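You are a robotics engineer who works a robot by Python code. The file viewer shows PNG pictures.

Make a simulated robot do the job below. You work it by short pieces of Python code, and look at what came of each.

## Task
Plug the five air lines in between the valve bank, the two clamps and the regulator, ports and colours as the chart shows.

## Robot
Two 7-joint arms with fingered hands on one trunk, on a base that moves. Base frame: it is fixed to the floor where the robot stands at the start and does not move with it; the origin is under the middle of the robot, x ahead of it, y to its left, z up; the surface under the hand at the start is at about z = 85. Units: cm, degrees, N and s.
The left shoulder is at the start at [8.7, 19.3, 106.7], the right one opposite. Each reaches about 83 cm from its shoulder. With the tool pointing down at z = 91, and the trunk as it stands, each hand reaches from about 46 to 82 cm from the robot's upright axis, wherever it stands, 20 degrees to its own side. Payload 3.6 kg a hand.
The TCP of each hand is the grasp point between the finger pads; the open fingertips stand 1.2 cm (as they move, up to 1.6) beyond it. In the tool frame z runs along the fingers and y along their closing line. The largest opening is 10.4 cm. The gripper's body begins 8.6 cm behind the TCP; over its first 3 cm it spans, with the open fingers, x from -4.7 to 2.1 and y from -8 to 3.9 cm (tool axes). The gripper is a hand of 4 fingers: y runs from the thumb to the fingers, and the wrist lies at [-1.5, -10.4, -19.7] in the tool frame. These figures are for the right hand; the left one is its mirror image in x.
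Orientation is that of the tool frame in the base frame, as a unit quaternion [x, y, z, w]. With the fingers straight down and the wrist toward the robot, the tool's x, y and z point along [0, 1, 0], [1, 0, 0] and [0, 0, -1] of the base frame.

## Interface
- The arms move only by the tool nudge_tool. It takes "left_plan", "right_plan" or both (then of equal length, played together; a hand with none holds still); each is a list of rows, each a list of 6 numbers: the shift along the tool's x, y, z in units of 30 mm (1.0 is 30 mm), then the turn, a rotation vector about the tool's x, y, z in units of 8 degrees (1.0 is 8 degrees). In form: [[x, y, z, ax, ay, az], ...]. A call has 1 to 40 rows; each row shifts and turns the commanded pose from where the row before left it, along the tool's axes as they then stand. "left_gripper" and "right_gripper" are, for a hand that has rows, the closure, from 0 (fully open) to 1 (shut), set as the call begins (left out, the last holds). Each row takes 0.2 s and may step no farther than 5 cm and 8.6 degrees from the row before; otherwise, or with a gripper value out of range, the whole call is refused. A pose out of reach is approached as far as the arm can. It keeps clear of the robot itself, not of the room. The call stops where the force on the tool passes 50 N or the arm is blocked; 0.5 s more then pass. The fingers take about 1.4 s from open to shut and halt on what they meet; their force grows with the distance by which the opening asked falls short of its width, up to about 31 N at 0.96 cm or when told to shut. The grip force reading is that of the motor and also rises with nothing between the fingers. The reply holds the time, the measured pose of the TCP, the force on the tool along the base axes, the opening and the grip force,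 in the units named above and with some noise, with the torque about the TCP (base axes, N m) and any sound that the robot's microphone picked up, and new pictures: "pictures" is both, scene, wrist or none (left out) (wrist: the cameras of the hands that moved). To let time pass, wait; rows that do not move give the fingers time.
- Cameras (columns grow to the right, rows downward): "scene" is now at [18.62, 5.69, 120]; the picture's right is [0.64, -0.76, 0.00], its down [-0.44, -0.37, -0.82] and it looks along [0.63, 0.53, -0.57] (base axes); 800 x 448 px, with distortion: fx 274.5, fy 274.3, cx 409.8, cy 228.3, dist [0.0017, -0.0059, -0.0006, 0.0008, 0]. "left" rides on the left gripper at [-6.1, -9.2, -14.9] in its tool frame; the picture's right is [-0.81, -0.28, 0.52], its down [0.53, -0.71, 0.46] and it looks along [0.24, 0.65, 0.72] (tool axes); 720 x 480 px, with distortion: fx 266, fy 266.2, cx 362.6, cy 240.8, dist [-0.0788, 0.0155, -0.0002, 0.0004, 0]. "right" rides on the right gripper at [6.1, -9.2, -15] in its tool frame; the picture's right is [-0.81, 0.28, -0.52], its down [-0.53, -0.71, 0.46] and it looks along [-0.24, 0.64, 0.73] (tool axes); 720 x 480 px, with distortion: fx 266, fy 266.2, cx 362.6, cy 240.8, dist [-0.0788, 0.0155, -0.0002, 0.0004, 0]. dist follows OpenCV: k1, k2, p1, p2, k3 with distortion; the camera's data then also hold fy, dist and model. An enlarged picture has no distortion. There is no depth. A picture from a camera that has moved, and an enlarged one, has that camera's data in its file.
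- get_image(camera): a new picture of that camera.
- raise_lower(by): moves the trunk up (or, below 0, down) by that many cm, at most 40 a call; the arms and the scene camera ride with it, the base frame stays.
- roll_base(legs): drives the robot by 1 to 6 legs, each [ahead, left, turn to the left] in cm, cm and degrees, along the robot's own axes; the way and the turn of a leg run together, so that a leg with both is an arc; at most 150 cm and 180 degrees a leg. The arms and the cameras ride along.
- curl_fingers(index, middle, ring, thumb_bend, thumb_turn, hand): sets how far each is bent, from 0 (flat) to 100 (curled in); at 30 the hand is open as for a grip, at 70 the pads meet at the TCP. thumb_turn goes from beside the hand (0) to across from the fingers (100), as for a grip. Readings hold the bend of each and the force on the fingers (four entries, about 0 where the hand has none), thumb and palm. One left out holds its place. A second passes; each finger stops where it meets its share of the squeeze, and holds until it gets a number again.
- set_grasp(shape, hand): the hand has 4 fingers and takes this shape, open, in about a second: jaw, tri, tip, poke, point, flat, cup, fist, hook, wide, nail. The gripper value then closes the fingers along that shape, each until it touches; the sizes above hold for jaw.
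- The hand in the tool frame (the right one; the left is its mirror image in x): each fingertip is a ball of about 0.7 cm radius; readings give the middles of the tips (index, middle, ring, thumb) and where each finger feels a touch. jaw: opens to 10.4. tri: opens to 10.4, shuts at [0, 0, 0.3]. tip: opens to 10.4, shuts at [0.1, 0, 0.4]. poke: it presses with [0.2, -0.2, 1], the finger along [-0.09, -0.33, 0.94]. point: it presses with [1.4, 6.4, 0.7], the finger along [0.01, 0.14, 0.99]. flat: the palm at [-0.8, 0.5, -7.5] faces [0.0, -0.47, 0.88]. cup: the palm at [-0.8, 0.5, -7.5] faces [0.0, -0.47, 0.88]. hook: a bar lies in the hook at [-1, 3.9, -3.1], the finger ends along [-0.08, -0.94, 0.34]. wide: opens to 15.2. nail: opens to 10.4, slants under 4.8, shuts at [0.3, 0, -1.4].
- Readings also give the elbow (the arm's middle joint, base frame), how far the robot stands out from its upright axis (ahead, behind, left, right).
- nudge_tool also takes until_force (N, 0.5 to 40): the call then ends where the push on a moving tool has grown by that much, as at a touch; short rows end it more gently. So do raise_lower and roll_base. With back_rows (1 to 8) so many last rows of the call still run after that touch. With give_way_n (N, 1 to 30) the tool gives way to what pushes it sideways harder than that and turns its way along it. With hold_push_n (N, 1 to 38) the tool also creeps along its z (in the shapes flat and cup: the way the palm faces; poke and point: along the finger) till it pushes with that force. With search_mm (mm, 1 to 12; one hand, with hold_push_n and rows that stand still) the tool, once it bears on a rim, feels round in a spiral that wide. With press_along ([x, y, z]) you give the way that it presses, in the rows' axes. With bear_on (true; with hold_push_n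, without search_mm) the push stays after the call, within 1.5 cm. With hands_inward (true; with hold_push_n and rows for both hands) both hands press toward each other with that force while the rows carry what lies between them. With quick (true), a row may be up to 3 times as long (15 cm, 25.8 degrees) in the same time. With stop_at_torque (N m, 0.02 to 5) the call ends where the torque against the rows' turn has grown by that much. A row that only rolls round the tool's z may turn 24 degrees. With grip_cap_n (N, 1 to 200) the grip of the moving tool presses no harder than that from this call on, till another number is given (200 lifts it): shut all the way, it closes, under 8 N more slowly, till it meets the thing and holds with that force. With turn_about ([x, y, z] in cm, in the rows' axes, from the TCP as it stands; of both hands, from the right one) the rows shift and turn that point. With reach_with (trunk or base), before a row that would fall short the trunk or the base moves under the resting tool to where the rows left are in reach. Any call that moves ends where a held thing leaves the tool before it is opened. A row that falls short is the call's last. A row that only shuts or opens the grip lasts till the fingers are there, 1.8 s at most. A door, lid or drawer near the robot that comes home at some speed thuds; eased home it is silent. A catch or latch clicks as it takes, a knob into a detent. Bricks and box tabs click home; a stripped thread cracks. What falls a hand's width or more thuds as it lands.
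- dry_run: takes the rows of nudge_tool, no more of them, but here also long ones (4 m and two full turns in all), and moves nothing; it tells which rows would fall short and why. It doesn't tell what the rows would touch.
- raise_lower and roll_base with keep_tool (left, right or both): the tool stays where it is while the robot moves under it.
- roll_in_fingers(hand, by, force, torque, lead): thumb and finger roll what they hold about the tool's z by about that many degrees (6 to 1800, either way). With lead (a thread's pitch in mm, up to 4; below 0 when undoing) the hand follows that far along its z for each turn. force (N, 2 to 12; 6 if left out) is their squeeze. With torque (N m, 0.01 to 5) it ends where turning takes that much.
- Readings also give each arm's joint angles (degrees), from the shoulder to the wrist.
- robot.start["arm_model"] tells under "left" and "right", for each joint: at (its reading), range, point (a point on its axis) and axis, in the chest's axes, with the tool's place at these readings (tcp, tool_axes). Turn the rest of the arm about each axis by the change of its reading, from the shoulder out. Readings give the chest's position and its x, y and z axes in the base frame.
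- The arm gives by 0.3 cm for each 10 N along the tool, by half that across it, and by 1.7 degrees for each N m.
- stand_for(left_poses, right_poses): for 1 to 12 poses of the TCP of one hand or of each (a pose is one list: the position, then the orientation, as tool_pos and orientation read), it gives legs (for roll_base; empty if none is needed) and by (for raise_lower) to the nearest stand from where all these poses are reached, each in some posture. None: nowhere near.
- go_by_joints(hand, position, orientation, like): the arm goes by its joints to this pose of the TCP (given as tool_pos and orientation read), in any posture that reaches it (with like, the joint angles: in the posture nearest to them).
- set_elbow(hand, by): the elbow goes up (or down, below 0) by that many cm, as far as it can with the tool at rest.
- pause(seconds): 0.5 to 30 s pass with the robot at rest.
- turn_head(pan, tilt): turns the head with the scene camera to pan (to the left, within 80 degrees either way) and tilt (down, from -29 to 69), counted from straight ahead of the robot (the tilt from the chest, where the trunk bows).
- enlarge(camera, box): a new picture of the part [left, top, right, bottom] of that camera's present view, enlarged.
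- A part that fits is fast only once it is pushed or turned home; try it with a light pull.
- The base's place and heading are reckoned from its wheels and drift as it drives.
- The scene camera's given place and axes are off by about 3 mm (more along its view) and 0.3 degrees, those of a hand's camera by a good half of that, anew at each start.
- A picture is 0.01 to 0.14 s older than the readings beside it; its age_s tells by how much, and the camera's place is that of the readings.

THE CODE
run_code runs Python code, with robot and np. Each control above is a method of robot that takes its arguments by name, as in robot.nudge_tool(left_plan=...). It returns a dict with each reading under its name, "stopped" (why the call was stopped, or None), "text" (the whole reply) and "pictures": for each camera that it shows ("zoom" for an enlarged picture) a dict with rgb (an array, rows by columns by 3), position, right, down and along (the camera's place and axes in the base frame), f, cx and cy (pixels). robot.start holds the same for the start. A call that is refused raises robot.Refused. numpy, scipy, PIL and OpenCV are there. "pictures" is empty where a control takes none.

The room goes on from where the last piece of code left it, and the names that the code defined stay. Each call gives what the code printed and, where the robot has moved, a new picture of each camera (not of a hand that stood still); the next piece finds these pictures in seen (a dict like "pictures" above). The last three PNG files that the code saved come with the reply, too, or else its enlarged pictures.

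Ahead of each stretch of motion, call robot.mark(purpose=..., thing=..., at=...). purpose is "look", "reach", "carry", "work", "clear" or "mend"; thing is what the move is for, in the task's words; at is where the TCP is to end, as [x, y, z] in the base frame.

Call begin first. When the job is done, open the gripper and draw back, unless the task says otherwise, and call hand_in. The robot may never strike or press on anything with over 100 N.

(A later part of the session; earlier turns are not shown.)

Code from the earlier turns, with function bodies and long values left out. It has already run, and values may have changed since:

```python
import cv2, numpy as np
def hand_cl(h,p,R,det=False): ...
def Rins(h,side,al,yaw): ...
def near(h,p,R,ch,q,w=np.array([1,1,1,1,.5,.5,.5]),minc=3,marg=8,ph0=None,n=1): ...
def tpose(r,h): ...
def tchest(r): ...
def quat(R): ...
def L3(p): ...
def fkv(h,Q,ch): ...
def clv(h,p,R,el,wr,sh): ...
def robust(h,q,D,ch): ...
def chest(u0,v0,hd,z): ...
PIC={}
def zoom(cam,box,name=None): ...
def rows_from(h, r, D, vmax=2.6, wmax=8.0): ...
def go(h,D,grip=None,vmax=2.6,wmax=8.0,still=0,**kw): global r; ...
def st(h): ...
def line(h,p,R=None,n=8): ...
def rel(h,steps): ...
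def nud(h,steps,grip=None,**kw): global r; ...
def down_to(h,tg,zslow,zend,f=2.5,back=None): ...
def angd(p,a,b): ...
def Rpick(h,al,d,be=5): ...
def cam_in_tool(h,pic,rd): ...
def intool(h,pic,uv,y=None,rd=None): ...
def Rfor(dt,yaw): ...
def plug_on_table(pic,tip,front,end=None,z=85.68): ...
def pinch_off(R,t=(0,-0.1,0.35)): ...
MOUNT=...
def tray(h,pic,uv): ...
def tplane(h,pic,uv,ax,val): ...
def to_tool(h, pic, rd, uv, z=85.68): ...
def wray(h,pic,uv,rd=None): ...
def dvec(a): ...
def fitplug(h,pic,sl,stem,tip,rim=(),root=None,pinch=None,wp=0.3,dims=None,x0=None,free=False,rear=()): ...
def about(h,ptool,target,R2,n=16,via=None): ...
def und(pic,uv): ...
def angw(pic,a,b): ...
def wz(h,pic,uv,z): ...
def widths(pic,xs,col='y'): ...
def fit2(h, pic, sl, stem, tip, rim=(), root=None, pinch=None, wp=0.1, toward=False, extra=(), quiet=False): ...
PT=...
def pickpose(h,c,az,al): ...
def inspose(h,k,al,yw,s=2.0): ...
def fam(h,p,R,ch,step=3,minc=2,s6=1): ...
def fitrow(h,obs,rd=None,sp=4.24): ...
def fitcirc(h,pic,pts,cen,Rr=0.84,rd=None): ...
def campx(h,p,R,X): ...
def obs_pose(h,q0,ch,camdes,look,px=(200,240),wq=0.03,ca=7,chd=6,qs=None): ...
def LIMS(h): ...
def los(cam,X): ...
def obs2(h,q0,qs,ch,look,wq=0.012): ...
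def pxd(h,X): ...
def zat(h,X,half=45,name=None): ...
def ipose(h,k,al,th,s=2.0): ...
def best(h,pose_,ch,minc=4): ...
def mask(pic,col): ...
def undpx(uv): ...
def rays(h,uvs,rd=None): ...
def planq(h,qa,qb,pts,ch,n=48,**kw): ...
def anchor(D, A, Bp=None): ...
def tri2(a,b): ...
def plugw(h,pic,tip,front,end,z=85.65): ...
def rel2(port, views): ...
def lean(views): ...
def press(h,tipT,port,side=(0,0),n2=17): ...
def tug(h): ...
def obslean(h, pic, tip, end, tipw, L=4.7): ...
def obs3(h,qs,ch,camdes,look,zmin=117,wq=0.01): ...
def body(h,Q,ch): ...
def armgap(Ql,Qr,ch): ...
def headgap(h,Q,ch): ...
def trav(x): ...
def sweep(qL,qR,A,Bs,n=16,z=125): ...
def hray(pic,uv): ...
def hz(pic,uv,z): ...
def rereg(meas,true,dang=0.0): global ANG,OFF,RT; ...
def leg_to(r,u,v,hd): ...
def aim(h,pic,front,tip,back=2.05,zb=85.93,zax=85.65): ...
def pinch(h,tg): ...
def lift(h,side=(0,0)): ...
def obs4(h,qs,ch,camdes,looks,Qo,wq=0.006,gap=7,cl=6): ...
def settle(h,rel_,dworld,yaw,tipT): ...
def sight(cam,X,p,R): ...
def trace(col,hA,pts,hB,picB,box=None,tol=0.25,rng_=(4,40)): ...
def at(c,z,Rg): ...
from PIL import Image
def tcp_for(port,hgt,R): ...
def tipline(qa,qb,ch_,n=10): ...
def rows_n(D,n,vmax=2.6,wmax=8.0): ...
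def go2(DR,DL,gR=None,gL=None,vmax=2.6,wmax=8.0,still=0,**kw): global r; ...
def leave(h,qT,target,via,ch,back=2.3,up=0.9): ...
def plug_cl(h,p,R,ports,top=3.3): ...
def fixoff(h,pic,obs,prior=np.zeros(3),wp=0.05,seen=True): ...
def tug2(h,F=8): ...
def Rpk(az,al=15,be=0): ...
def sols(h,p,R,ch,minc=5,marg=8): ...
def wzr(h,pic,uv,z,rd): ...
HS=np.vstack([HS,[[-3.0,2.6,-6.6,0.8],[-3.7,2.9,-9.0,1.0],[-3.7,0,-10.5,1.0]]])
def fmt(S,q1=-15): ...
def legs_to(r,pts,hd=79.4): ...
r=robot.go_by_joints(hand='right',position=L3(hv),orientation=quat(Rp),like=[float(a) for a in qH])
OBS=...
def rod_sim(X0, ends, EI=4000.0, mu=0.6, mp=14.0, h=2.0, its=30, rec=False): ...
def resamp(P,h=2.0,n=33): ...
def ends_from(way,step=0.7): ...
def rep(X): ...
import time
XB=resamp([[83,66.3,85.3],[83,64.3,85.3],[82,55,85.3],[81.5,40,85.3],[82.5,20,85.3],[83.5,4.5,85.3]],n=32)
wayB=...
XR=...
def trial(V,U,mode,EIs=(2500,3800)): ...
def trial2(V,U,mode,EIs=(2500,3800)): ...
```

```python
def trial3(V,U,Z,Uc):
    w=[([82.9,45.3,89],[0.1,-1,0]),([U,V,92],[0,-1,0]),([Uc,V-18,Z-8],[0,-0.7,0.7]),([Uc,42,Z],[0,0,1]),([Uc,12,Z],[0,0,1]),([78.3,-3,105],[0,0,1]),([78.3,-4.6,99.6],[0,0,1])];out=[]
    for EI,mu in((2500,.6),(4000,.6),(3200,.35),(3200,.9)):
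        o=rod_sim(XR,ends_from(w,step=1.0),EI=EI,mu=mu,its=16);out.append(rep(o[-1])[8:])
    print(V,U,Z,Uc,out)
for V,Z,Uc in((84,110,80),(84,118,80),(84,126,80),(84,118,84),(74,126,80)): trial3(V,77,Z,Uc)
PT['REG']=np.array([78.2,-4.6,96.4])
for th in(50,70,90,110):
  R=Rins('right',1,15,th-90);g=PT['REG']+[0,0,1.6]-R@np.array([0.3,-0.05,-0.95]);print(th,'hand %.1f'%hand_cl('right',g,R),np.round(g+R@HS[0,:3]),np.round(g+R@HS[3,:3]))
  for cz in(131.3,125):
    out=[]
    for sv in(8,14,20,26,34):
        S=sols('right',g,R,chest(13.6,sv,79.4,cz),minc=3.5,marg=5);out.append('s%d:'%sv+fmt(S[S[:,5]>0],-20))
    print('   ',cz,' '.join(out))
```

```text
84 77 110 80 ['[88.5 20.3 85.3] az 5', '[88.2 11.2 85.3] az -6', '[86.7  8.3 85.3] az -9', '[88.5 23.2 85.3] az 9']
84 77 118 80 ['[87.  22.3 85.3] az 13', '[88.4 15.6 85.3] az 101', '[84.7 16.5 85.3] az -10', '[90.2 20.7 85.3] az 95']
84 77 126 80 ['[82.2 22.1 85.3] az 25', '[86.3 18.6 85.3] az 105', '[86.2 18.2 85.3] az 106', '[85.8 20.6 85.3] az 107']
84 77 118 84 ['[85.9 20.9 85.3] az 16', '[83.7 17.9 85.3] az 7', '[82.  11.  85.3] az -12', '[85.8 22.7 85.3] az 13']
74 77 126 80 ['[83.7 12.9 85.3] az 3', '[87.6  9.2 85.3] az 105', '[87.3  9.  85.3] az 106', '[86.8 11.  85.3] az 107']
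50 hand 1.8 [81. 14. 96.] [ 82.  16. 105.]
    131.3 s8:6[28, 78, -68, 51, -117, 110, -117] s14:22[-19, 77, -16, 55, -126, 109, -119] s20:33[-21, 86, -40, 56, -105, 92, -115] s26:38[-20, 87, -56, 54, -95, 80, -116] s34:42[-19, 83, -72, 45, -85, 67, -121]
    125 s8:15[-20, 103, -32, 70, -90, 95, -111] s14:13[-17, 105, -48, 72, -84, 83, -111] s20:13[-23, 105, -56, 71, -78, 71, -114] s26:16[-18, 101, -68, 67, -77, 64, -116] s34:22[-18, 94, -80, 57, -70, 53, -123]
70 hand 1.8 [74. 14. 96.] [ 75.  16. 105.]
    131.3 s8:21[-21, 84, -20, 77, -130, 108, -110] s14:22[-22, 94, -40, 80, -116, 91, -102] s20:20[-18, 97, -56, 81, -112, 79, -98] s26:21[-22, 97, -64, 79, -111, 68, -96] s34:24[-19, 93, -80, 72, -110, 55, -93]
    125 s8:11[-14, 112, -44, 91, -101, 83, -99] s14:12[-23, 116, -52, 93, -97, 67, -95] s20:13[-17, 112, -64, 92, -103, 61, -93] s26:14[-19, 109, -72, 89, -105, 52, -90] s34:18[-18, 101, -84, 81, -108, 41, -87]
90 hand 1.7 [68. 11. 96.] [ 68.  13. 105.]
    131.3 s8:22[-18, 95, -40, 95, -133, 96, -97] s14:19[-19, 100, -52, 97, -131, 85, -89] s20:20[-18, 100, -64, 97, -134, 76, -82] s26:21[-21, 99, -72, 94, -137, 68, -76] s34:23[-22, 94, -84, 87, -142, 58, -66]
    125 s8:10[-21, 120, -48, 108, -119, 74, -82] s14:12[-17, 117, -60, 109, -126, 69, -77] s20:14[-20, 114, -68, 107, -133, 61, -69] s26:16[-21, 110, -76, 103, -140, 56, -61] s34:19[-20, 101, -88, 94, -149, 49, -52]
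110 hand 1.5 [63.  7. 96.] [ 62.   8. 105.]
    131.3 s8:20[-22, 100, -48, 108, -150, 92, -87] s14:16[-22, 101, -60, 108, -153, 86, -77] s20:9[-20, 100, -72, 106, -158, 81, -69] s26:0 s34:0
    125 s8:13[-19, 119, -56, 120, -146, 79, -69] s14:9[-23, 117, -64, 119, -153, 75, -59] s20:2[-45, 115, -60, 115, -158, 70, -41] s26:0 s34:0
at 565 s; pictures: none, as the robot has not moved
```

```python
args=('right',PIC['hold'],[(307,161),(350,178),(394,196),(272,248),(315,264),(357,281)],[(213,150),(252,165),(288,180),(197,191),(236,206),(273,220)],(192,167))
C1,d1=fit2(*args,rim=[(302,162),(286,202),(269,244)],pinch=(0.45,0,-0.9),toward=True)
C2,d2=fit2(*args,rim=[(302,162),(286,202),(269,244)],pinch=(0.45,0,-0.9),toward=False)
d=(d1+d2)/2;d/=np.linalg.norm(d);C=(C1+C2)/2;tipT=C+1.44*d;print(d,tipT)
ch=tchest(r)
for vv in(60,50,40,25,10):
  for zz in(108,116,124):
    out=[]
    for th,al in((90,15),(90,45),(90,75),(50,45),(50,75),(20,75)):
        R=Rins('right',1,al,th-90);S=sols('right',np.array([81,vv,zz]),R,ch,minc=3.5,marg=6);S=S[(S[:,5]>0)&(S[:,4]<0)];out.append('%d/%d:'%(th,al)+fmt(S,-10))
    print(vv,zz,' '.join(o for o in out if not o.endswith(':0')))
```

```text
front [ 2.31  0.03 -0.43] d [ 0.97 -0.04  0.24] alpha 13.9 yaw -2.3 rms 0.013 | world dir [-0.11  0.99  0.02] tip [82.62 50.16 88.89]
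front [ 2.31  0.07 -0.35] d [ 0.95 -0.    0.3 ] alpha 17.3 yaw -0.2 rms 0.014 | world dir [-0.08  1.   -0.04] tip [82.7  50.19 88.72]
[ 0.96 -0.02  0.27] [ 3.69  0.02 -0.  ]
60 108 90/75:12[-46, 139, 0, 66, -76, 56, -98]
60 116 90/75:17[-36, 139, 0, 66, -75, 64, -105]
60 124 90/75:20[-30, 139, 4, 60, -75, 74, -113]
50 108 90/45:10[-52, 138, 0, 67, -83, 75, -109] 90/75:31[-21, 113, 0, 88, -108, 71, -91] 50/75:15[-45, 131, 0, 62, -69, 78, -77]
50 116 90/45:15[-40, 137, 0, 69, -86, 83, -115] 90/75:24[-9, 122, -8, 88, -97, 72, -98] 50/75:16[-34, 132, 0, 62, -72, 88, -82] 20/75:10[-59, 136, 0, 25, -47, 106, -79]
50 124 90/15:2[-55, 140, 16, 50, -104, 107, -143] 90/45:10[-31, 139, 0, 66, -86, 90, -124] 90/75:23[-10, 107, 24, 84, -114, 99, -112] 50/75:11[-29, 135, 0, 56, -71, 96, -89]
40 108 90/45:19[-28, 113, 0, 88, -112, 89, -104] 90/75:11[-12, 135, -40, 102, -98, 39, -81] 50/75:24[-10, 94, 8, 82, -116, 105, -76] 20/75:19[-36, 117, 0, 61, -72, 94, -61]
40 116 90/15:7[-44, 130, 0, 77, -102, 100, -122] 90/45:9[-11, 109, 0, 90, -117, 103, -115] 90/75:8[5, 136, -40, 102, -91, 51, -97] 50/45:11[-48, 128, 0, 46, -72, 104, -111] 50/75:8[-10, 129, -24, 82, -76, 80, -79] 20/75:11[-23, 117, 0, 61, -77, 105, -64]
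40 124 90/15:4[-31, 128, 0, 79, -109, 108, -132] 90/45:7[-9, 136, -20, 88, -90, 84, -118] 90/75:2[14, 138, -36, 98, -85, 62, -110] 50/45:6[-40, 133, -8, 42, -69, 108, -119] 50/75:7[-7, 138, -28, 77, -67, 83, -89] 20/75:7[-19, 126, -8, 55, -70, 109, -73]
25 108 90/15:6[-7, 101, -28, 94, -133, 107, -117] 90/45:5[6, 123, -52, 106, -115, 69, -96] 90/75:2[15, 135, -72, 111, -118, 31, -79] 50/45:10[-14, 111, -28, 72, -89, 93, -99] 50/75:4[-24, 140, -60, 97, -54, 33, -87] 20/75:6[-17, 128, -52, 80, -51, 64, -73]
25 116 90/15:4[-2, 117, -36, 101, -121, 101, -117] 90/45:2[32, 124, -56, 108, -116, 85, -112] 50/45:5[-14, 127, -40, 74, -72, 86, -107] 20/75:4[-9, 135, -56, 79, -50, 72, -79]
25 124 90/15:1[-2, 133, -40, 103, -109, 92, -122] 50/45:4[-10, 134, -44, 72, -68, 90, -116] 50/75:1[25, 138, -52, 92, -81, 80, -93] 20/75:4[-2, 140, -56, 75, -50, 82, -85]
10 108 90/15:10[-7, 117, -64, 103, -126, 77, -96] 90/45:5[0, 131, -80, 109, -129, 40, -78] 50/45:5[-3, 119, -68, 79, -78, 65, -104] 50/75:1[23, 131, -88, 97, -90, 42, -83] 20/75:2[-6, 126, -80, 81, -47, 49, -88]
10 116 90/15:5[-5, 131, -68, 109, -121, 69, -100] 50/45:4[-10, 132, -72, 82, -62, 60, -116] 50/75:1[26, 141, -84, 97, -82, 49, -97] 20/75:3[-8, 135, -84, 81, -35, 52, -101]
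10 124 90/15:1[24, 137, -72, 112, -126, 82, -122] 50/45:3[-8, 140, -76, 79, -56, 63, -128] 20/75:3[11, 140, -80, 76, -52, 70, -98]
at 565 s; pictures: none, as the robot has not moved
```

```python
qR=np.array(r['right_joint angles']);p,R=tpose(r,'right')
RG=Rfor(d,58-90);pI=tcp_for(PT['REG'],2.2,RG);qI=near('right',pI,RG,ch,np.array([-15,90,-66,62,-95,70,-110.]));print(np.round(qI),pI)
def carry(vm,zm,um=81,v2=22,z2=None):
    Rm_=Rins('right',1,78,85-90);pm_=np.array([um,vm,zm]);qm_=near('right',pm_,Rm_,ch,np.array([-20,120,-8,85,-100,65,-95.]),w=np.array([2,1,1,1,.5,.5,.5]))
    Da,Qa=planq('right',qR,qm_,[p,[um+0.5,vm-0.5,(88+zm)/2],pm_],ch,n=24)
    Db,Qb=planq('right',qm_,qI,[pm_,[um,(vm+v2)/2,(z2 or zm)+1],[um-0.5,v2,z2 or zm],[79,4,110],pI],ch,n=48)
    return anchor(Da,(p,R)),anchor(Db,Db[0],(pI,RG))
def hose(D,sets=((2500,.6),(4000,.6),(3200,.35),(3200,.9))):
    w=[(a+b@(C-3.3*d),-b@d) for a,b in D];w.append((PT['REG']+[0,0,3.3],[0,0,1]));E=ends_from(w[::2]+[w[-1]],step=1.0);out=[]
    for EI,mu in sets:
        o=rod_sim(XR,E,EI=EI,mu=mu,its=16);out.append(rep(o[-1])[8:])
    print(out);return o
for vm,zm,um,v2,z2 in((58,112,82,25,122),(58,118,82,25,124),(56,120,83,30,118)):
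    Da,Db=carry(vm,zm,um,v2,z2);print(vm,zm,um,v2,z2);robust('right',qR,Da+Db,ch);o=hose(Da+Db)
```

```text
[ -17.   99.  -72.   70.  -95.   65. -107.] [ 77.59  -5.39 102.15]
58 112 82 25 122
  end [ 141   90 -147   45 -142  113 -149] [ 63.  23. 130.] min arm 1.9 hand -3.9 maxerr [26.7 10.4]
  end [ -21   99  -69   70  -94   65 -107] [ 63.  22. 132.] min arm 3.0 hand -3.3 maxerr [20.3 21. ]
  end [  48  100 -121   70 -110   77 -110] [ 62.  17. 132.] min arm 2.4 hand -3.5 maxerr [9.1 7.7]
['[83.9  9.2 85.3] az -8', '[83.5  7.7 85.3] az -14', '[83.8  9.1 85.3] az -11', '[83.8  7.7 85.3] az -8']
58 118 82 25 124
  end [   6   98  -90   70 -100   69 -108] [ 63.  20. 133.] min arm 2.4 hand -4.1 maxerr [11.7 10.4]
  end [  28   99 -107   70 -105   73 -109] [ 62.  19. 132.] min arm 2.1 hand -3.7 maxerr [10.9  8.4]
  end [ -47   68   22   72 -146  115 -121] [ 59.  14. 123.] min arm 2.0 hand -3.8 maxerr [12.5  7.5]
['[83.4 13.1 85.3] az -13', '[83.1 11.6 85.3] az -12', '[83.2 12.6 85.3] az -13', '[83.3 11.7 85.3] az -12']
56 120 83 30 118
  end [ 141   91 -145   46 -144  114 -149] [ 63.  22. 130.] min arm 2.1 hand -3.0 maxerr [26.2 11.4]
  end [   4   98  -88   70  -99   69 -108] [ 63.  20. 133.] min arm 9.3 hand 2.9 maxerr [0. 0.]
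  end [ -14   99  -74   70  -95   66 -107] [ 63.  22. 132.] min arm 9.3 hand 2.9 maxerr [0. 0.]
['[84.7 12.  85.3] az -6', '[83.8 10.5 85.3] az -9', '[83.9 10.6 85.3] az -9', '[83.8 10.1 85.3] az -3']
at 565 s; pictures: none, as the robot has not moved
```

```python
def jpath(qs,n=12):
    Q=np.vstack([qs[0][None]]+[a+(b-a)*np.linspace(0,1,n+1)[1:,None] for a,b in zip(qs[:-1],qs[1:])]);p_,R_,el,wr,sh=fkv('right',Q,ch);a,hd=clv('right',p_,R_,el,wr,sh)
    print('min arm %.1f hand %.1f'%(a.min(),hd.min()),np.round(p_[::3]).astype(int).tolist());return list(zip(p_,R_))
W2=np.array([2,1,1,1,.5,.5,.5])
R3=Rins('right',1,35,62-90);p3=np.array([78.5,2,110.]);q3=near('right',p3,R3,ch,np.array([-10,118,-75,88,-90,55,-105.]),w=W2);print(np.round(q3))
for vm,zm in((52,116),(54,121),(46,120)):
    Rm_=Rins('right',1,70,85-90);pm_=np.array([81,vm,zm]);qm_=near('right',pm_,Rm_,ch,np.array([-12,125,-12,88,-97,68,-98.]),w=W2);print(vm,zm,np.round(qm_))
    D=jpath([qR,qm_,q3,qI]);o=hose(D)
```

```text
[ -12.  125.  -80.   93.  -86.   46. -102.]
52 116 [-24. 130.  -3.  78. -87.  73. -99.]
min arm 9.7 hand -1.3 [[83, 47, 88], [87, 46, 95], [88, 47, 103], [86, 49, 110], [81, 52, 116], [84, 41, 112], [85, 28, 109], [83, 15, 109], [78, 2, 110], [79, 0, 108], [79, -1, 106], [79, -3, 104], [78, -5, 102]]
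['[87.9 12.4 85.3] az 44', '[85.6  3.9 85.3] az 30', '[88.7  4.  85.3] az 23', '[87.4  8.6 85.3] az 42']
54 121 [ -25.  135.   -2.   71.  -81.   77. -106.]
min arm 9.7 hand -2.9 [[83, 47, 88], [89, 46, 97], [90, 47, 106], [87, 50, 114], [81, 54, 121], [85, 42, 116], [87, 29, 112], [84, 15, 110], [78, 2, 110], [79, 0, 108], [79, -1, 106], [79, -3, 104], [78, -5, 102]]
['[86.6 15.4 85.3] az 50', '[84.5  7.7 85.3] az 45', '[86.9  8.5 85.3] az 41', '[85.1 11.5 85.3] az 51']
46 120 [  -6.  132.  -18.   88.  -87.   72. -102.]
min arm 9.7 hand 0.3 [[83, 47, 88], [86, 48, 96], [87, 48, 104], [85, 47, 112], [81, 46, 120], [83, 36, 114], [83, 25, 110], [82, 13, 109], [78, 2, 110], [79, 0, 108], [79, -1, 106], [79, -3, 104], [78, -5, 102]]
['[88.1  9.1 85.3] az 39', '[84.3  0.9 85.3] az 23', '[87.7  1.7 85.3] az 20', '[86.6  5.2 85.3] az 32']
at 565 s; pictures: none, as the robot has not moved
```

```python
R1_=Rins('right',1,88,90-90);p1=np.array([81.5,48,98.]);
for q1w in(0,-15):
    q1=near('right',p1,R1_,ch,np.array([q1w,108,-35,95,-125,48,-62.]),w=W2);print(np.round(q1));D0=jpath([qR,q1],n=12)
    for vm,zm,v2,z2 in((48,114,25,117),(46,118,25,120),(44,112,22,114)):
        qm_=near('right',np.array([82,(vm+v2)/2,z2]),Rins('right',1,55,70-90),ch,np.array([-5,130,-35,90,-90,72,-98.]),w=W2)
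        Db,Qb=planq('right',q1,qI,[p1,[81.5,vm+1,(98+zm)/2+2],[82,vm-4,zm+1],[82,v2,z2],[79.5,5,110],pI],ch,n=60,N=18);Db=anchor(Db,(p1,R1_),(pI,RG))
        print(vm,zm,v2,z2,np.round(Qb[::10]).astype(int).tolist());robust('right',q1,Db,ch)
        if q1w==0: o=hose(D0+Db)
```

```text
[   2.   94.  -22.   92. -129.   62.  -82.]
min arm 9.7 hand 3.8 [[83, 47, 88], [83, 48, 90], [82, 48, 93], [82, 48, 95], [81, 48, 98]]
48 114 25 117 [[2, 94, -22, 92, -129, 62, -82], [8, 109, -22, 98, -118, 70, -87], [7, 122, -28, 100, -108, 79, -93], [2, 127, -41, 96, -102, 84, -99], [-5, 124, -54, 90, -97, 84, -103], [-12, 113, -65, 81, -95, 77, -105], [-17, 99, -72, 70, -95, 65, -107]]
  end [  -2   99  -84   70  -98   68 -108] [ 63.  21. 132.] min arm 10.9 hand 4.3 maxerr [0. 0.]
  end [   7   98  -91   70 -100   69 -108] [ 63.  20. 133.] min arm 11.0 hand 4.3 maxerr [0. 0.]
  end [   2   98  -86   70  -99   69 -108] [ 63.  21. 133.] min arm 10.9 hand 4.3 maxerr [0. 0.]
['[86.5 -0.4 85.3] az -17', '[84.7 -3.2 85.3] az -20', '[85.  -2.4 85.3] az -24', '[84.7 -2.9 85.3] az -18']
46 118 25 120 [[2, 94, -22, 92, -129, 62, -82], [7, 111, -22, 99, -117, 72, -88], [8, 126, -27, 101, -108, 80, -94], [2, 131, -40, 97, -101, 86, -99], [-5, 126, -54, 90, -97, 85, -103], [-12, 113, -64, 81, -95, 77, -105], [-17, 99, -72, 70, -95, 65, -107]]
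  end [   0   99  -85   70  -99   68 -108] [ 63.  21. 132.] min arm 10.9 hand 4.3 maxerr [0. 0.]
  end [   9   98  -92   70 -100   70 -108] [ 63.  20. 133.] min arm 10.9 hand 4.3 maxerr [0. 0.]
  end [   3   98  -88   70  -99   69 -108] [ 63.  20. 133.] min arm 10.9 hand 4.3 maxerr [0. 0.]
['[84.7 -0.6 85.3] az -20', '[84.2 -2.9 85.3] az -24', '[84.5 -1.5 85.3] az -24', '[84.4 -2.6 85.3] az -20']
44 112 22 114 [[2, 94, -22, 92, -129, 62, -82], [5, 110, -25, 99, -117, 73, -88], [4, 121, -32, 99, -108, 80, -94], [-1, 124, -43, 95, -102, 83, -98], [-7, 121, -55, 88, -98, 82, -102], [-13, 112, -65, 80, -96, 76, -105], [-17, 99, -72, 70, -95, 65, -107]]
  end [  -4   99  -82   70  -98   68 -108] [ 63.  21. 132.] min arm 11.0 hand 4.2 maxerr [0. 0.]
  end [   4   98  -88   70  -99   69 -108] [ 63.  20. 133.] min arm 11.0 hand 4.2 maxerr [0. 0.]
  end [   2   98  -87   70  -99   69 -108] [ 63.  21. 133.] min arm 11.0 hand 4.2 maxerr [0. 0.]
['[88.  -4.3 85.3] az -18', '[85.6 -6.  85.3] az -30', '[86.3 -5.6 85.3] az -26', '[86.1 -5.9 85.3] az -28']
[ -21.  107.  -14.   92. -121.   50.  -71.]
min arm 9.7 hand 3.5 [[83, 47, 88], [83, 47, 91], [83, 48, 93], [82, 48, 96], [81, 48, 98]]
48 114 25 117 [[-21, 107, -14, 92, -121, 50, -71], [-12, 123, -17, 98, -111, 62, -79], [-8, 132, -27, 100, -103, 73, -87], [-10, 133, -40, 97, -97, 79, -94], [-13, 126, -53, 91, -94, 80, -99], [-16, 114, -64, 82, -94, 75, -104], [-17, 99, -72, 70, -95, 65, -107]]
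  end [ -15   99  -74   70  -95   66 -107] [ 63.  22. 132.] min arm 11.0 hand 4.3 maxerr [0. 0.]
  end [  -7   99  -80   70  -97   67 -108] [ 63.  21. 132.] min arm 11.0 hand 4.3 maxerr [0. 0.]
  end [ -25   99  -67   70  -93   64 -107] [ 63.  22. 132.] min arm 11.0 hand 4.3 maxerr [0. 0.]
46 118 25 120 [[-21, 107, -14, 92, -121, 50, -71], [-13, 125, -19, 99, -110, 65, -80], [-7, 136, -26, 100, -102, 75, -87], [-9, 136, -40, 97, -97, 81, -94], [-12, 128, -53, 91, -94, 81, -99], [-15, 114, -64, 82, -93, 75, -104], [-17, 99, -72, 70, -95, 65, -107]]
  end [ -13   99  -75   70  -96   66 -107] [ 63.  22. 132.] min arm 11.0 hand 4.3 maxerr [0. 0.]
  end [  -5   99  -81   70  -98   67 -108] [ 63.  21. 132.] min arm 11.0 hand 4.3 maxerr [0. 0.]
  end [ -24   99  -67   70  -93   64 -107] [ 63.  22. 132.] min arm 11.0 hand 4.3 maxerr [0. 0.]
44 112 22 114 [[-21, 107, -14, 92, -121, 50, -71], [-14, 123, -21, 98, -110, 65, -80], [-11, 130, -30, 99, -103, 73, -87], [-12, 129, -42, 96, -98, 78, -93], [-14, 123, -54, 89, -95, 78, -99], [-17, 113, -64, 81, -94, 74, -104], [-17, 99, -72, 70, -95, 65, -107]]
  end [ -17   99  -72   70  -95   65 -107] [ 63.  22. 132.] min arm 11.1 hand 4.3 maxerr [0. 0.]
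  end [ -10   99  -77   70  -96   67 -107] [ 63.  21. 132.] min arm 11.1 hand 4.3 maxerr [0. 0.]
  end [ -25  100  -66   70  -93   64 -107] [ 63.  23. 132.] min arm 11.1 hand 4.3 maxerr [0. 0.]
at 565 s; pictures: none, as the robot has not moved
```

```python
D0=jpath([qR,q1],n=12)
for vm,zm in((57,114),(59,119)):
    Rm_=Rins('right',1,82,92-90);pm_=np.array([80.5,vm,zm]);qm_=near('right',pm_,Rm_,ch,np.array([-25,132,-4,75,-88,58,-95.]),w=W2);print(np.round(qm_))
    Da,Qa=planq('right',q1,qm_,[p1,(p1+pm_)/2,pm_],ch,n=20)
    Db,Qb=planq('right',qm_,qI,[pm_,[82,42,zm+3],[82,24,zm+2],[79.5,5,110],pI],ch,n=60,N=18)
    robust('right',q1,Da+Db,ch);o=hose(D0+Da+Db)
# base variant
for zm in(114,120):
    sh20=np.array([0,20,0.]);Dr=[(p+sh20*f,R) for f in np.linspace(0,1,11)]
    qm_=near('right',np.array([82,32,zm]),Rins('right',1,55,75-90),ch,np.array([-10,130,-30,92,-95,75,-98.]),w=W2)
    Da,Qa=planq('right',q1,qm_,[p1,[82,44,(98+zm)/2+3],[82,32,zm]],ch,n=24);Db,Qb=planq('right',qm_,qI,[[82,32,zm],[81.5,18,zm-1],[79.5,4,109],pI],ch,n=40)
    robust('right',q1,Da+Db,ch)
    o=hose(Dr+[(a+sh20,b) for a,b in D0+Da]+[(Da[-1][0]+sh20*f,Da[-1][1]) for f in np.linspace(1,0,11)]+Db)
```

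```text
min arm 9.7 hand 3.5 [[83, 47, 88], [83, 47, 91], [83, 48, 93], [82, 48, 96], [81, 48, 98]]
[-24. 131.  -4.  82. -88.  58. -94.]
  end [ -12   99  -76   70  -96   66 -107] [ 63.  22. 132.] min arm 10.1 hand 3.7 maxerr [0. 0.]
  end [  -1   99  -84   70  -98   68 -108] [ 63.  21. 132.] min arm 10.2 hand 3.7 maxerr [0. 0.]
  end [ -21   99  -69   70  -94   65 -107] [ 63.  22. 132.] min arm 10.1 hand 3.7 maxerr [0. 0.]
['[86.1 10.1 85.3] az 1', '[84.   6.4 85.3] az -13', '[84.8  6.9 85.3] az -19', '[84.1  7.1 85.3] az -9']
[ -23.  134.   -2.   76.  -82.   63. -101.]
  end [  -8   99  -79   70  -97   67 -108] [ 63.  21. 132.] min arm 9.6 hand 3.5 maxerr [0. 0.]
  end [   4   98  -88   70  -99   69 -108] [ 63.  20. 133.] min arm 9.6 hand 3.5 maxerr [0. 0.]
  end [ -19   99  -71   70  -94   65 -107] [ 63.  22. 132.] min arm 9.6 hand 3.5 maxerr [0. 0.]
['[83.6 13.4 85.3] az 7', '[82.5 12.5 85.3] az -8', '[83.8 12.7 85.3] az -4', '[83.3 11.6 85.3] az 17']
  end [ -15   99  -74   70  -95   66 -107] [ 63.  22. 132.] min arm 10.5 hand 4.0 maxerr [0. 0.]
  end [  -8   99  -79   70  -97   67 -108] [ 63.  21. 132.] min arm 10.5 hand 4.0 maxerr [0. 0.]
  end [ -25   99  -67   70  -93   64 -107] [ 63.  23. 132.] min arm 10.5 hand 4.0 maxerr [0. 0.]
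['[87.8 16.6 85.3] az 31', '[84.4 10.8 85.3] az -6', '[87.4 10.9 85.3] az -6', '[86.2 12.7 85.3] az 8']
  end [  -9   99  -78   70  -97   67 -108] [ 63.  21. 132.] min arm 10.1 hand 3.9 maxerr [0. 0.]
  end [  -2   99  -83   70  -98   68 -108] [ 63.  21. 132.] min arm 10.1 hand 3.9 maxerr [0. 0.]
  end [ -24   99  -67   70  -93   64 -107] [ 63.  22. 132.] min arm 10.1 hand 3.9 maxerr [0. 0.]
['[84.4 13.1 85.3] az 38', '[85.7 11.5 85.3] az 5', '[87.4 13.1 85.3] az 12', '[84.4 11.7 85.3] az 39']
at 565 s; pictures: none, as the robot has not moved
```

```python
robot.mark(purpose='carry',thing='red air line, one end to the regulator OUT port',at=L3(pI))
r=robot.go_by_joints(hand='right',position=L3(p1),orientation=quat(R1_),like=[float(a) for a in q1]);st('right')
qR=np.array(r['right_joint angles']);p,R=tpose(r,'right')
Rm_=Rins('right',1,82,92-90);pm_=np.array([80.5,59,119.]);qm_=near('right',pm_,Rm_,ch,np.array([-25,132,-4,75,-88,58,-95.]),w=W2)
Da,Qa=planq('right',qR,qm_,[p,(p+pm_)/2,pm_],ch,n=20);Da=anchor(Da,(p,R),(pm_,Rm_));robust('right',qR,Da,ch)
t_=robot.dry_run(right_plan=rows_from('right',r,Da))['text'];print(t_[:200])
if t_.startswith('every row') and np.linalg.norm(r['right_contact_force'])<3:
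    go('right',Da,vmax=2.2);print(r['right_touch'])
pl=robot.get_image(camera='left')['pictures']['left'];Image.fromarray(pl['rgb']).save('/tmp/left.png')
```

```text
t 566.1 stop None | p [81.52 47.93 98.04] F [-0.  -1.2 -1.2] open 0.54 ff 20.2 [18.6, 0.0, 0.1, 0.0, 17.1, 0.0]
   idx [ 0.36  0.92 -1.46] thb [ 0.31 -1.16 -1.5 ] q [ -21  107  -14   92 -122   51  -72] elb [ 63.  27. 136.]
  end [ -24  128    7   76  -89   69 -101] [ 59.  34. 146.] min arm 16.1 hand 5.2 maxerr [0. 0.]
  end [ -26  122   17   76  -97   76 -101] [ 60.  33. 144.] min arm 16.1 hand 5.2 maxerr [0. 0.]
  end [ -24  129    6   76  -89   68 -101] [ 58.  34. 146.] min arm 16.2 hand 5.2 maxerr [0. 0.]
every row is in reach
right fingertips at the last pose, as now bent (base frame): [[70.7, 74.3, 120.3], [69.7, 73.3, 124.8], [69.9, 71.9, 125.8], [68.7, 73.7, 120.4]]
t 569.1 stop None | p [ 80.5   59.18 118.99] F [ 0.8  0.3 -0.2] open 0.48 ff 19.9 [18.4, 0.0, 0.0, 0.1, 16.6, 0.0]
   idx [ 0.4   0.9  -1.27] thb [ 0.19 -1.22 -1.57] q [ -24  129    6   76  -89   69 -100] elb [ 58.  34. 146.]
[[0.22, 0.48, -1.11], None, None, [0.36, -0.69, -1.17]]
at 569 s; pictures: scene, right, left.png
```

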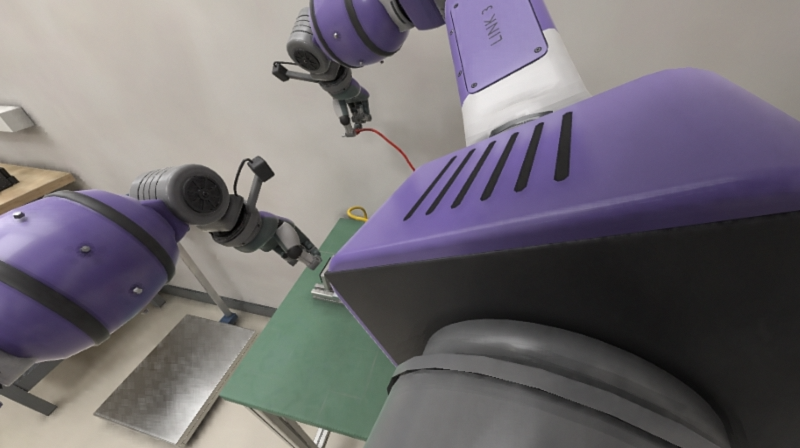

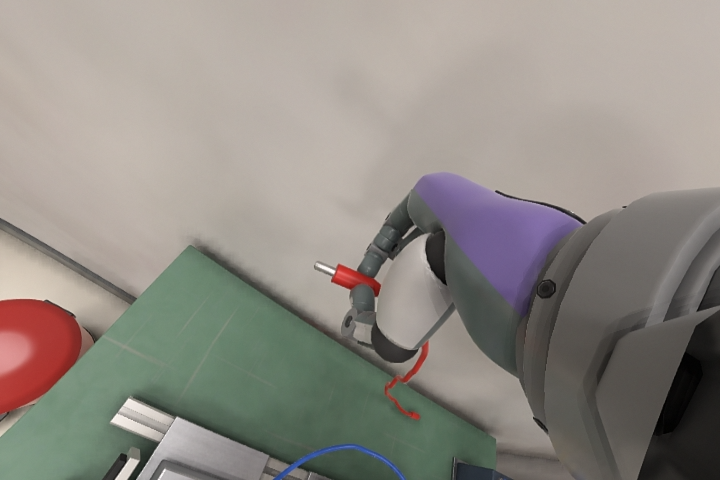

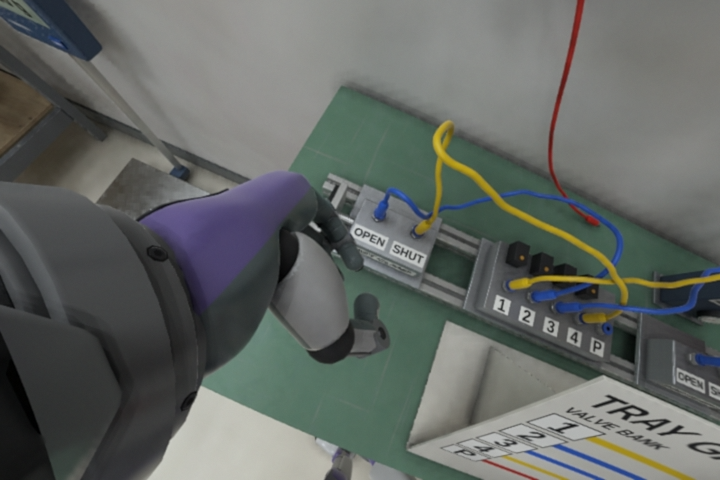

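```python
o_,W=rays('right',[(419,417),(407,413)]);print([np.round(o_+w*(85.65-o_[2])/w[2],1) for w in W]);o_,W=rays('left',[(598,224),(584,216)]);print([np.round(o_+w*(85.65-o_[2])/w[2],1) for w in W])
w=[(a+b@(C-3.3*d),-b@d) for a,b in D0+Da];XS={}
for EI in(2500,4000): XS[EI]=rod_sim(XR,ends_from(w[::2]+[w[-1]],step=1.0),EI=EI,its=16)[-1];print(rep(XS[EI]))
qR=np.array(r['right_joint angles']);p,R=tpose(r,'right');qL=np.array(r['left_joint angles'])
pI=tcp_for(PT['REG'],3.0,RG);qI=near('right',pI,RG,ch,np.array([-15,99,-72,70,-95,65,-107.]))
Db,Qb=planq('right',qR,qI,[p,[82,42,122],[82,24,121],[79.5,5,110.5],pI],ch,n=60,N=18);Db=anchor(Db,(p,R),(pI,RG));robust('right',qR,Db,ch)
for cd in([46,50,124],[48,52,120]):
    c_,qO=obs4('left',qL,ch,np.array(cd,float),[PT['REG']+[0,0,2],PT['P'],[83,15,86]],Qb[::6])
    pO,RO_,el,wr,sh=fkv('left',qO[None],ch);print(clv('left',pO,RO_,el,wr,sh));pO,RO_=pO[0],RO_[0];print(sight(pO+RO_@MOUNT['left'][0],PT['REG'],pI-[0,0,2.6],RG))
```

```text
[array([85.4, 14.6, 85.6]), array([84.9, 18.5, 85.6])]
[array([85.4, 14.1, 85.6]), array([85.6, 17.6, 85.6])]
R pinch [85.2 16.8 85.8] az -83
R pinch [85.2 15.4 86.4] az -83
  end [  -9  100  -79   71  -96   66 -108] [ 63.  22. 133.] min arm 9.7 hand 3.5 maxerr [0. 0.]
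  end [ -12  100  -77   71  -95   66 -108] [ 63.  22. 133.] min arm 9.7 hand 3.5 maxerr [0. 0.]
  end [ -15  100  -74   71  -95   65 -107] [ 63.  22. 133.] min arm 9.7 hand 3.5 maxerr [0. 0.]
[ 109.  -12. -110.   88.  -49.   51.  -79.] cost 1.0 tcp [ 42.  44. 108.] cam [ 45.  54. 124.] el [  9.  62. 135.] [array([662., 366.]), array([526., 300.]), array([609., 235.])]
(array([25.51]), array([8.3]))
(np.float64(1.4579746063246843), np.int64(10))
[ 106.  -10. -109.   90.  -47.   54.  -73.] cost 1.1 tcp [ 41.  42. 108.] cam [ 44.  54. 121.] el [  9.  63. 134.] [array([662., 365.]), array([538., 287.]), array([639., 229.])]
(array([25.14]), array([7.64]))
(np.float64(1.6051846397942509), np.int64(10))
at 569 s; pictures: none, as the robot has not moved
```

```python
c_,qO=obs4('left',qL,ch,np.array([46,50,124.]),[PT['REG']+[0,0,2],PT['P'],[83,15,86]],Qb[::6]);pO,RO_,*_=fkv('left',qO[None],ch);pO,RO_=pO[0],RO_[0]
pl_,Rl_=tpose(r,'left');DL,QL=planq('left',qL,qO,[pl_,(pl_+pO)/2,pO],ch);DL=anchor(DL,(pl_,Rl_));robust('left',qL,DL,ch)
t_=robot.dry_run(right_plan=rows_from('right',r,Db))['text'];print(t_[:100],len(rows_from('right',r,Db,2.3,7)))
if t_.startswith('every row'):
    go2(Db,DL,vmax=2.3,wmax=7,still=1);print(r['right_touch'])
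    zat('left',PT['REG']+[0,0,3],36,'o3');zoom('right',[225,195,405,315],'p3')
```

```text
[ 109.  -12. -110.   88.  -49.   51.  -79.] cost 1.0 tcp [ 42.  44. 108.] cam [ 45.  54. 124.] el [  9.  62. 135.] [array([662., 366.]), array([526., 300.]), array([609., 235.])]
  end [ 89  -8 -91  88 -76  70 -68] [  8.  63. 126.] min arm 25.2 hand 8.3 maxerr [0. 0.]
  end [ 89  -8 -91  88 -76  70 -68] [  8.  63. 126.] min arm 25.2 hand 8.3 maxerr [0. 0.]
  end [ 91  -8 -92  88 -74  69 -68] [  8.  63. 127.] min arm 25.2 hand 8.3 maxerr [0. 0.]
every row is in reach
right fingertips at the last pose, as now bent (base frame): [[81.0, 10.5, 103 33
t 576.7 stop None | p [ 77.77  -5.65 103.12] F [-0.4  0.1 -0.4] open 0.46 ff 20.2 [18.1, 0.0, 0.0, 0.0, 17.8, 0.0]
   idx [ 0.35  0.86 -1.23] thb [ 0.39 -1.18 -1.49] q [ -10  100  -79   71  -96   66 -108] elb [ 63.  22. 134.]
t 576.7 stop None | p [ 42.24  43.65 108.61] F [-0.1 -0.1 -0.2] open 2.08 ff 0.1 [0.1, 0.0, 0.1, 0.0, 0.1, 0.0]
   idx [-0.32  1.72 -1.41] thb [-0.21 -1.81 -1.54] q [ 89  -8 -90  88 -76  71 -68] elb [  8.  63. 126.]
[[0.42, 0.45, -1.1], None, None, [0.39, -0.85, -1.16]]
at 577 s; pictures: scene, right, left, 715_zoom.png, 716_zoom.png
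```

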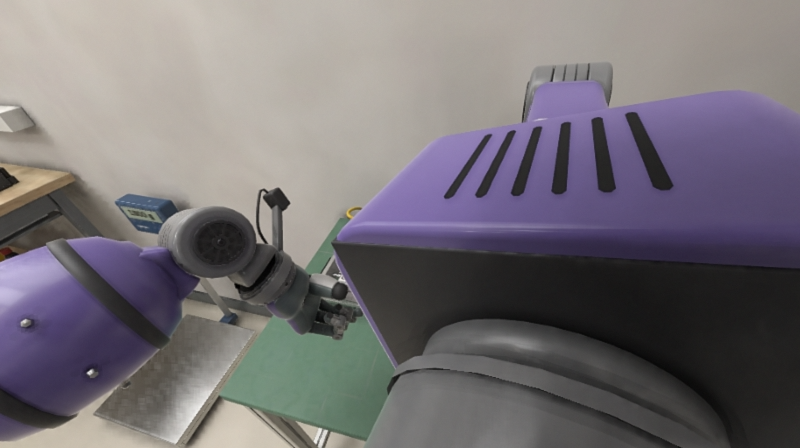

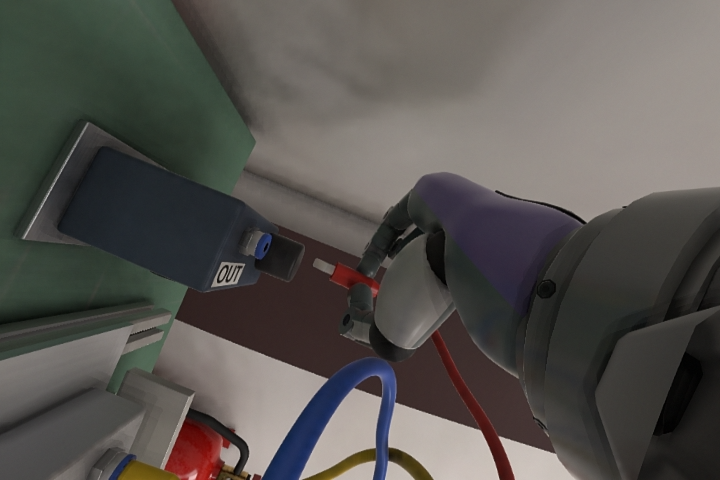

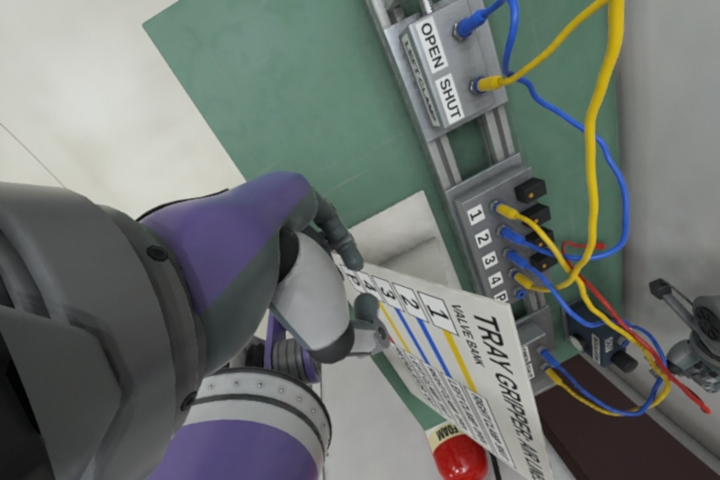

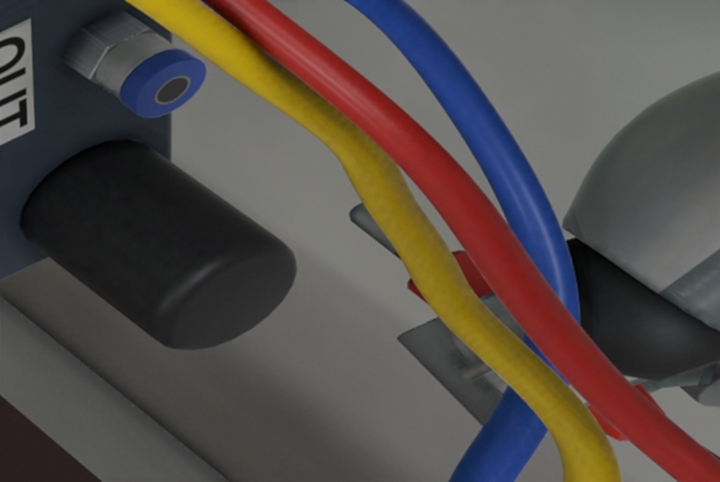

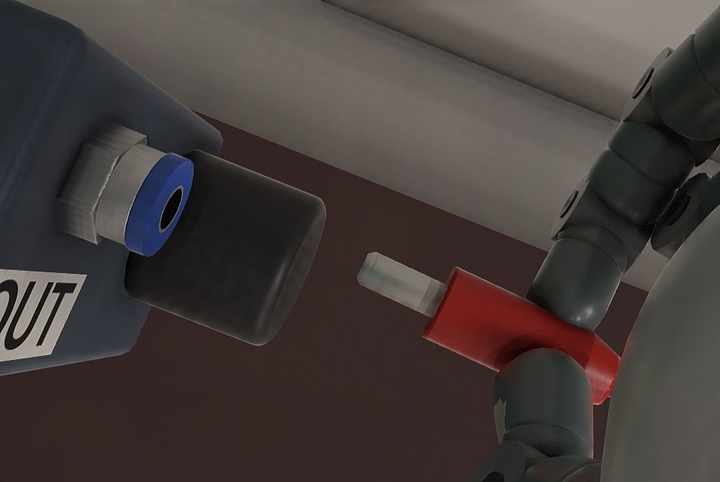

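```python
rl=rel2(PT['REG'],[('right',PIC['p3'],(172,208),[(365,267)]),('left',PIC['o3'],(172,90),[(356,212)])])
dw=lean([('right',PIC['p3'],(365,267),(614,383)),('left',PIC['o3'],(356,212),(628,414))])
p,R=tpose(r,'right');print('model',p+R@tipT-PT['REG'],R@d)
# distance of the collet from its size (1.68 cm)
o,wa=wray('right',PIC['p3'],(190,158));o,wb=wray('right',PIC['p3'],(151,257));o,wc=wray('right',PIC['p3'],(172,208));dist=1.68/np.arccos(wa@wb);print('collet by size',o+wc*dist-PT['REG'])
zoom('left',[545,215,640,300],'rr');Image.fromarray(PIC['rr']['rgb']).save('/tmp/rr.png')
```

```text
rel [ 0.24 -0.31  3.2 ] miss 0.08
  planes meet at 29 deg; side leans [np.float64(-3.4), np.float64(-3.6)] [[-1.   -0.   -0.06]
 [-0.87 -0.48 -0.06]]
  dir [ 0.06  0.02 -1.  ]
model [ 0.17 -0.25  3.17] [ 0.  0. -1.]
collet by size [0.07 0.39 0.03]
at 577 s; pictures: rr.png
```

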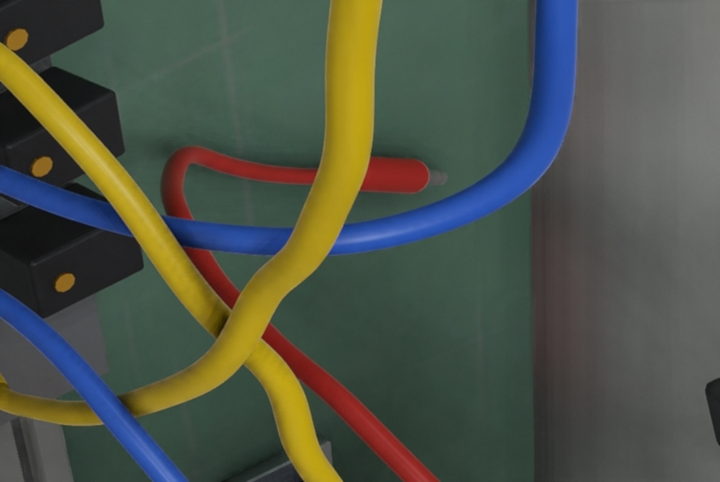

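```python
import inspect
p,R=tpose(r,'right')
portE=p+R@tipT-rl[0]
robot.mark(purpose='carry',thing='red air line plug to REG',at=L3(portE+[0,0,0.3]-R@tipT))
port,d=settle('right',rl[0],[0.05,0.01,-1],58-90,tipT)
_=zat('left',PT['REG']+[0,0,1],20,'o3')
_=zoom('right',[255,215,390,305],'p3')
```

```text
t 578.5 stop None | p [ 77.65  -5.31 100.22] F [ 0.1 -0.4 -0.1] open 0.46 ff 19.8 [18.1, 0.1, 0.0, 0.0, 17.8, 0.1]
   idx [ 0.35  0.86 -1.23] thb [ 0.39 -1.18 -1.49] q [  -9   94  -76   65  -98   70 -112] elb [ 63.  21. 130.]
port [78.13 -4.54 96.37] tip [-0.05 -0.03  0.26]
at 578 s; pictures: scene, right, 720_zoom.png, 721_zoom.png
```

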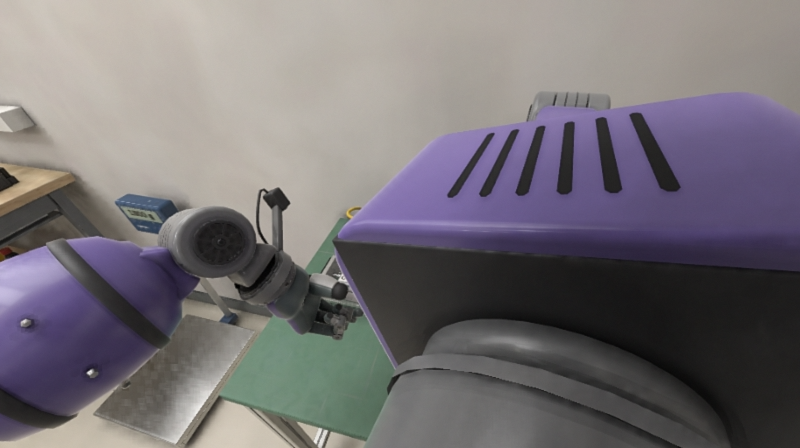

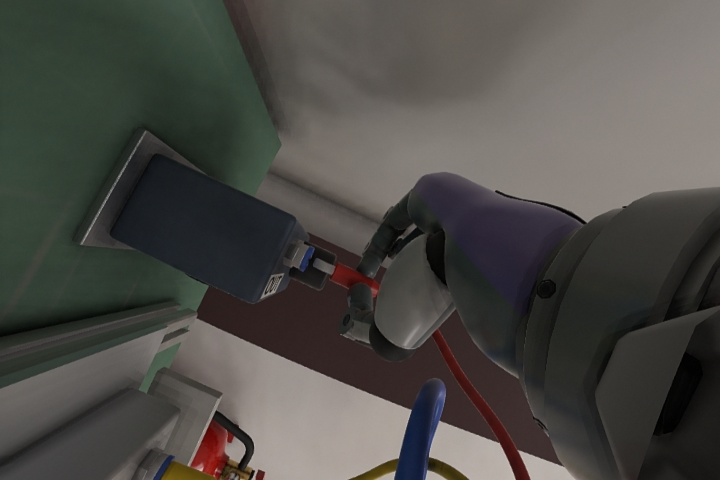

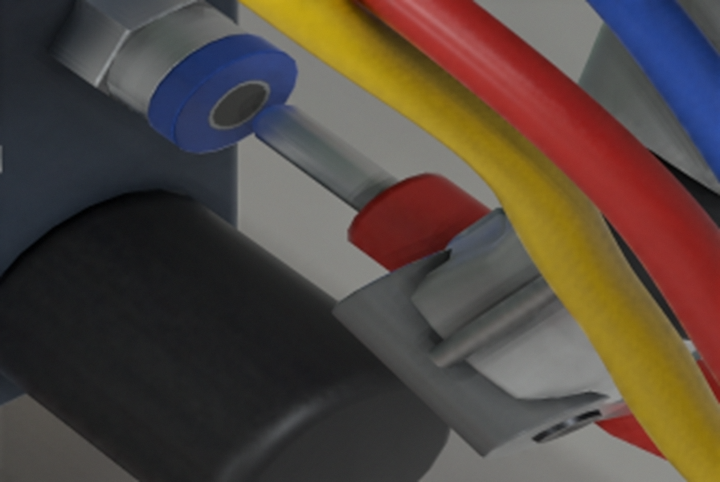

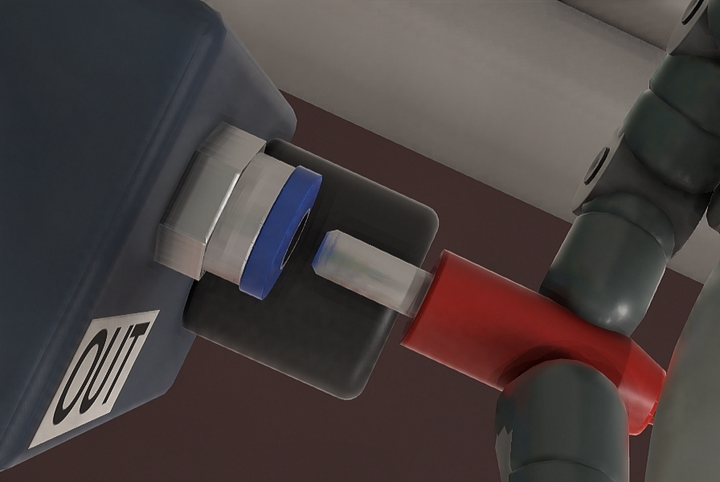

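```python
rl=rel2(port,[('left','o3',(240,104),[(271,122)]),('right','p3',(295,238),[(324,252)])])
dw=lean([('left','o3',(271,122),(375,195)),('right','p3',(324,252),(424,296))])
p,R=tpose(r,'right');print(p+R@tipT-port)
```

```text
Traceback (most recent call last):
  File "code375", line 1, in <module>
    rl=rel2(port,[('left','o3',(240,104),[(271,122)]),('right','p3',(295,238),[(324,252)])])
  File "code173", line 5, in rel2
    o,w=wray(h,pic,pu);o=o+((port-o)-w*((port-o)@w));R_.append([(o,wray(h,pic,uv)[1]) for uv in uvs])
        ~~~~^^^^^^^^^^
  File "code69", line 3, in wray
    p,R=tpose(rd or r,h);o,w=tray(h,pic,uv);return p+R@o,R@w
                             ~~~~^^^^^^^^^^
  File "code60", line 10, in tray
    w=A.T@np.array([(uv[0]-pic['cx'])/pic['f'],(uv[1]-pic['cy'])/pic['f'],1.]);return o,w/np.linalg.norm(w)
                           ~~~^^^^^^
TypeError: string indices must be integers, not 'str'
at 578 s; pictures: none, as the robot has not moved
```

```python
o3,p3=PIC['o3'],PIC['p3']
rl=rel2(port,[('left',o3,(240,104),[(271,122)]),('right',p3,(295,238),[(324,252)])])
dw=lean([('left',o3,(271,122),(375,195)),('right',p3,(324,252),(424,296))])
p,R=tpose(r,'right');print(p+R@tipT-port)
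```

```text
rel [-0.02  0.11  0.39] miss 0.04
  planes meet at 30 deg; side leans [np.float64(-1.4), np.float64(0.7)] [[-0.87 -0.5  -0.02]
 [-1.    0.    0.01]]
  dir [-0.01  0.07 -1.  ]
[-0.05 -0.03  0.26]
at 578 s; pictures: none, as the robot has not moved
```

```python
p,R=tpose(r,'right');port=p+R@tipT-rl[0]
robot.mark(purpose='work',thing='press red air line into REG',at=L3(p+[0.02,-0.1,-1.8]))
hd=press('right',tipT,port,side=(0.02,-0.09))
_=zat('left',PT['REG']+[0,0,1],20,'o3')
_=zoom('right',[255,215,390,305],'p3')
```

```text
t 580.0 stop None | p [77.65 -5.44 99.54] F [-0.1 -0.3  3.4] open 0.46 ff 20.6 [18.3, 0.0, 0.0, 0.1, 18.2, 0.1]
   idx [ 0.35  0.86 -1.23] thb [ 0.28 -1.21 -1.42] q [  -9   93  -75   63  -98   70 -112] elb [ 63.  21. 129.]
depth 0.29 [-0.01 -0.04]
t 583.9 stop None | p [77.75 -5.22 98.08] F [-1.4  2.2 17.5] open 0.47 ff 20.2 [19.8, 0.0, 0.0, 0.1, 21.5, 0.0]
   idx [ 0.35  0.86 -1.23] thb [-0.03 -1.15 -1.49] q [  -8   89  -74   59 -100   71 -112] elb [ 63.  20. 128.]
heard snap [[0.3, 0.42, -1.08], None, None, [0.07, -0.8, -1.16]]
depth 1.76 [0.1  0.16]
at 584 s; pictures: scene, right, 725_zoom.png, 726_zoom.png
```

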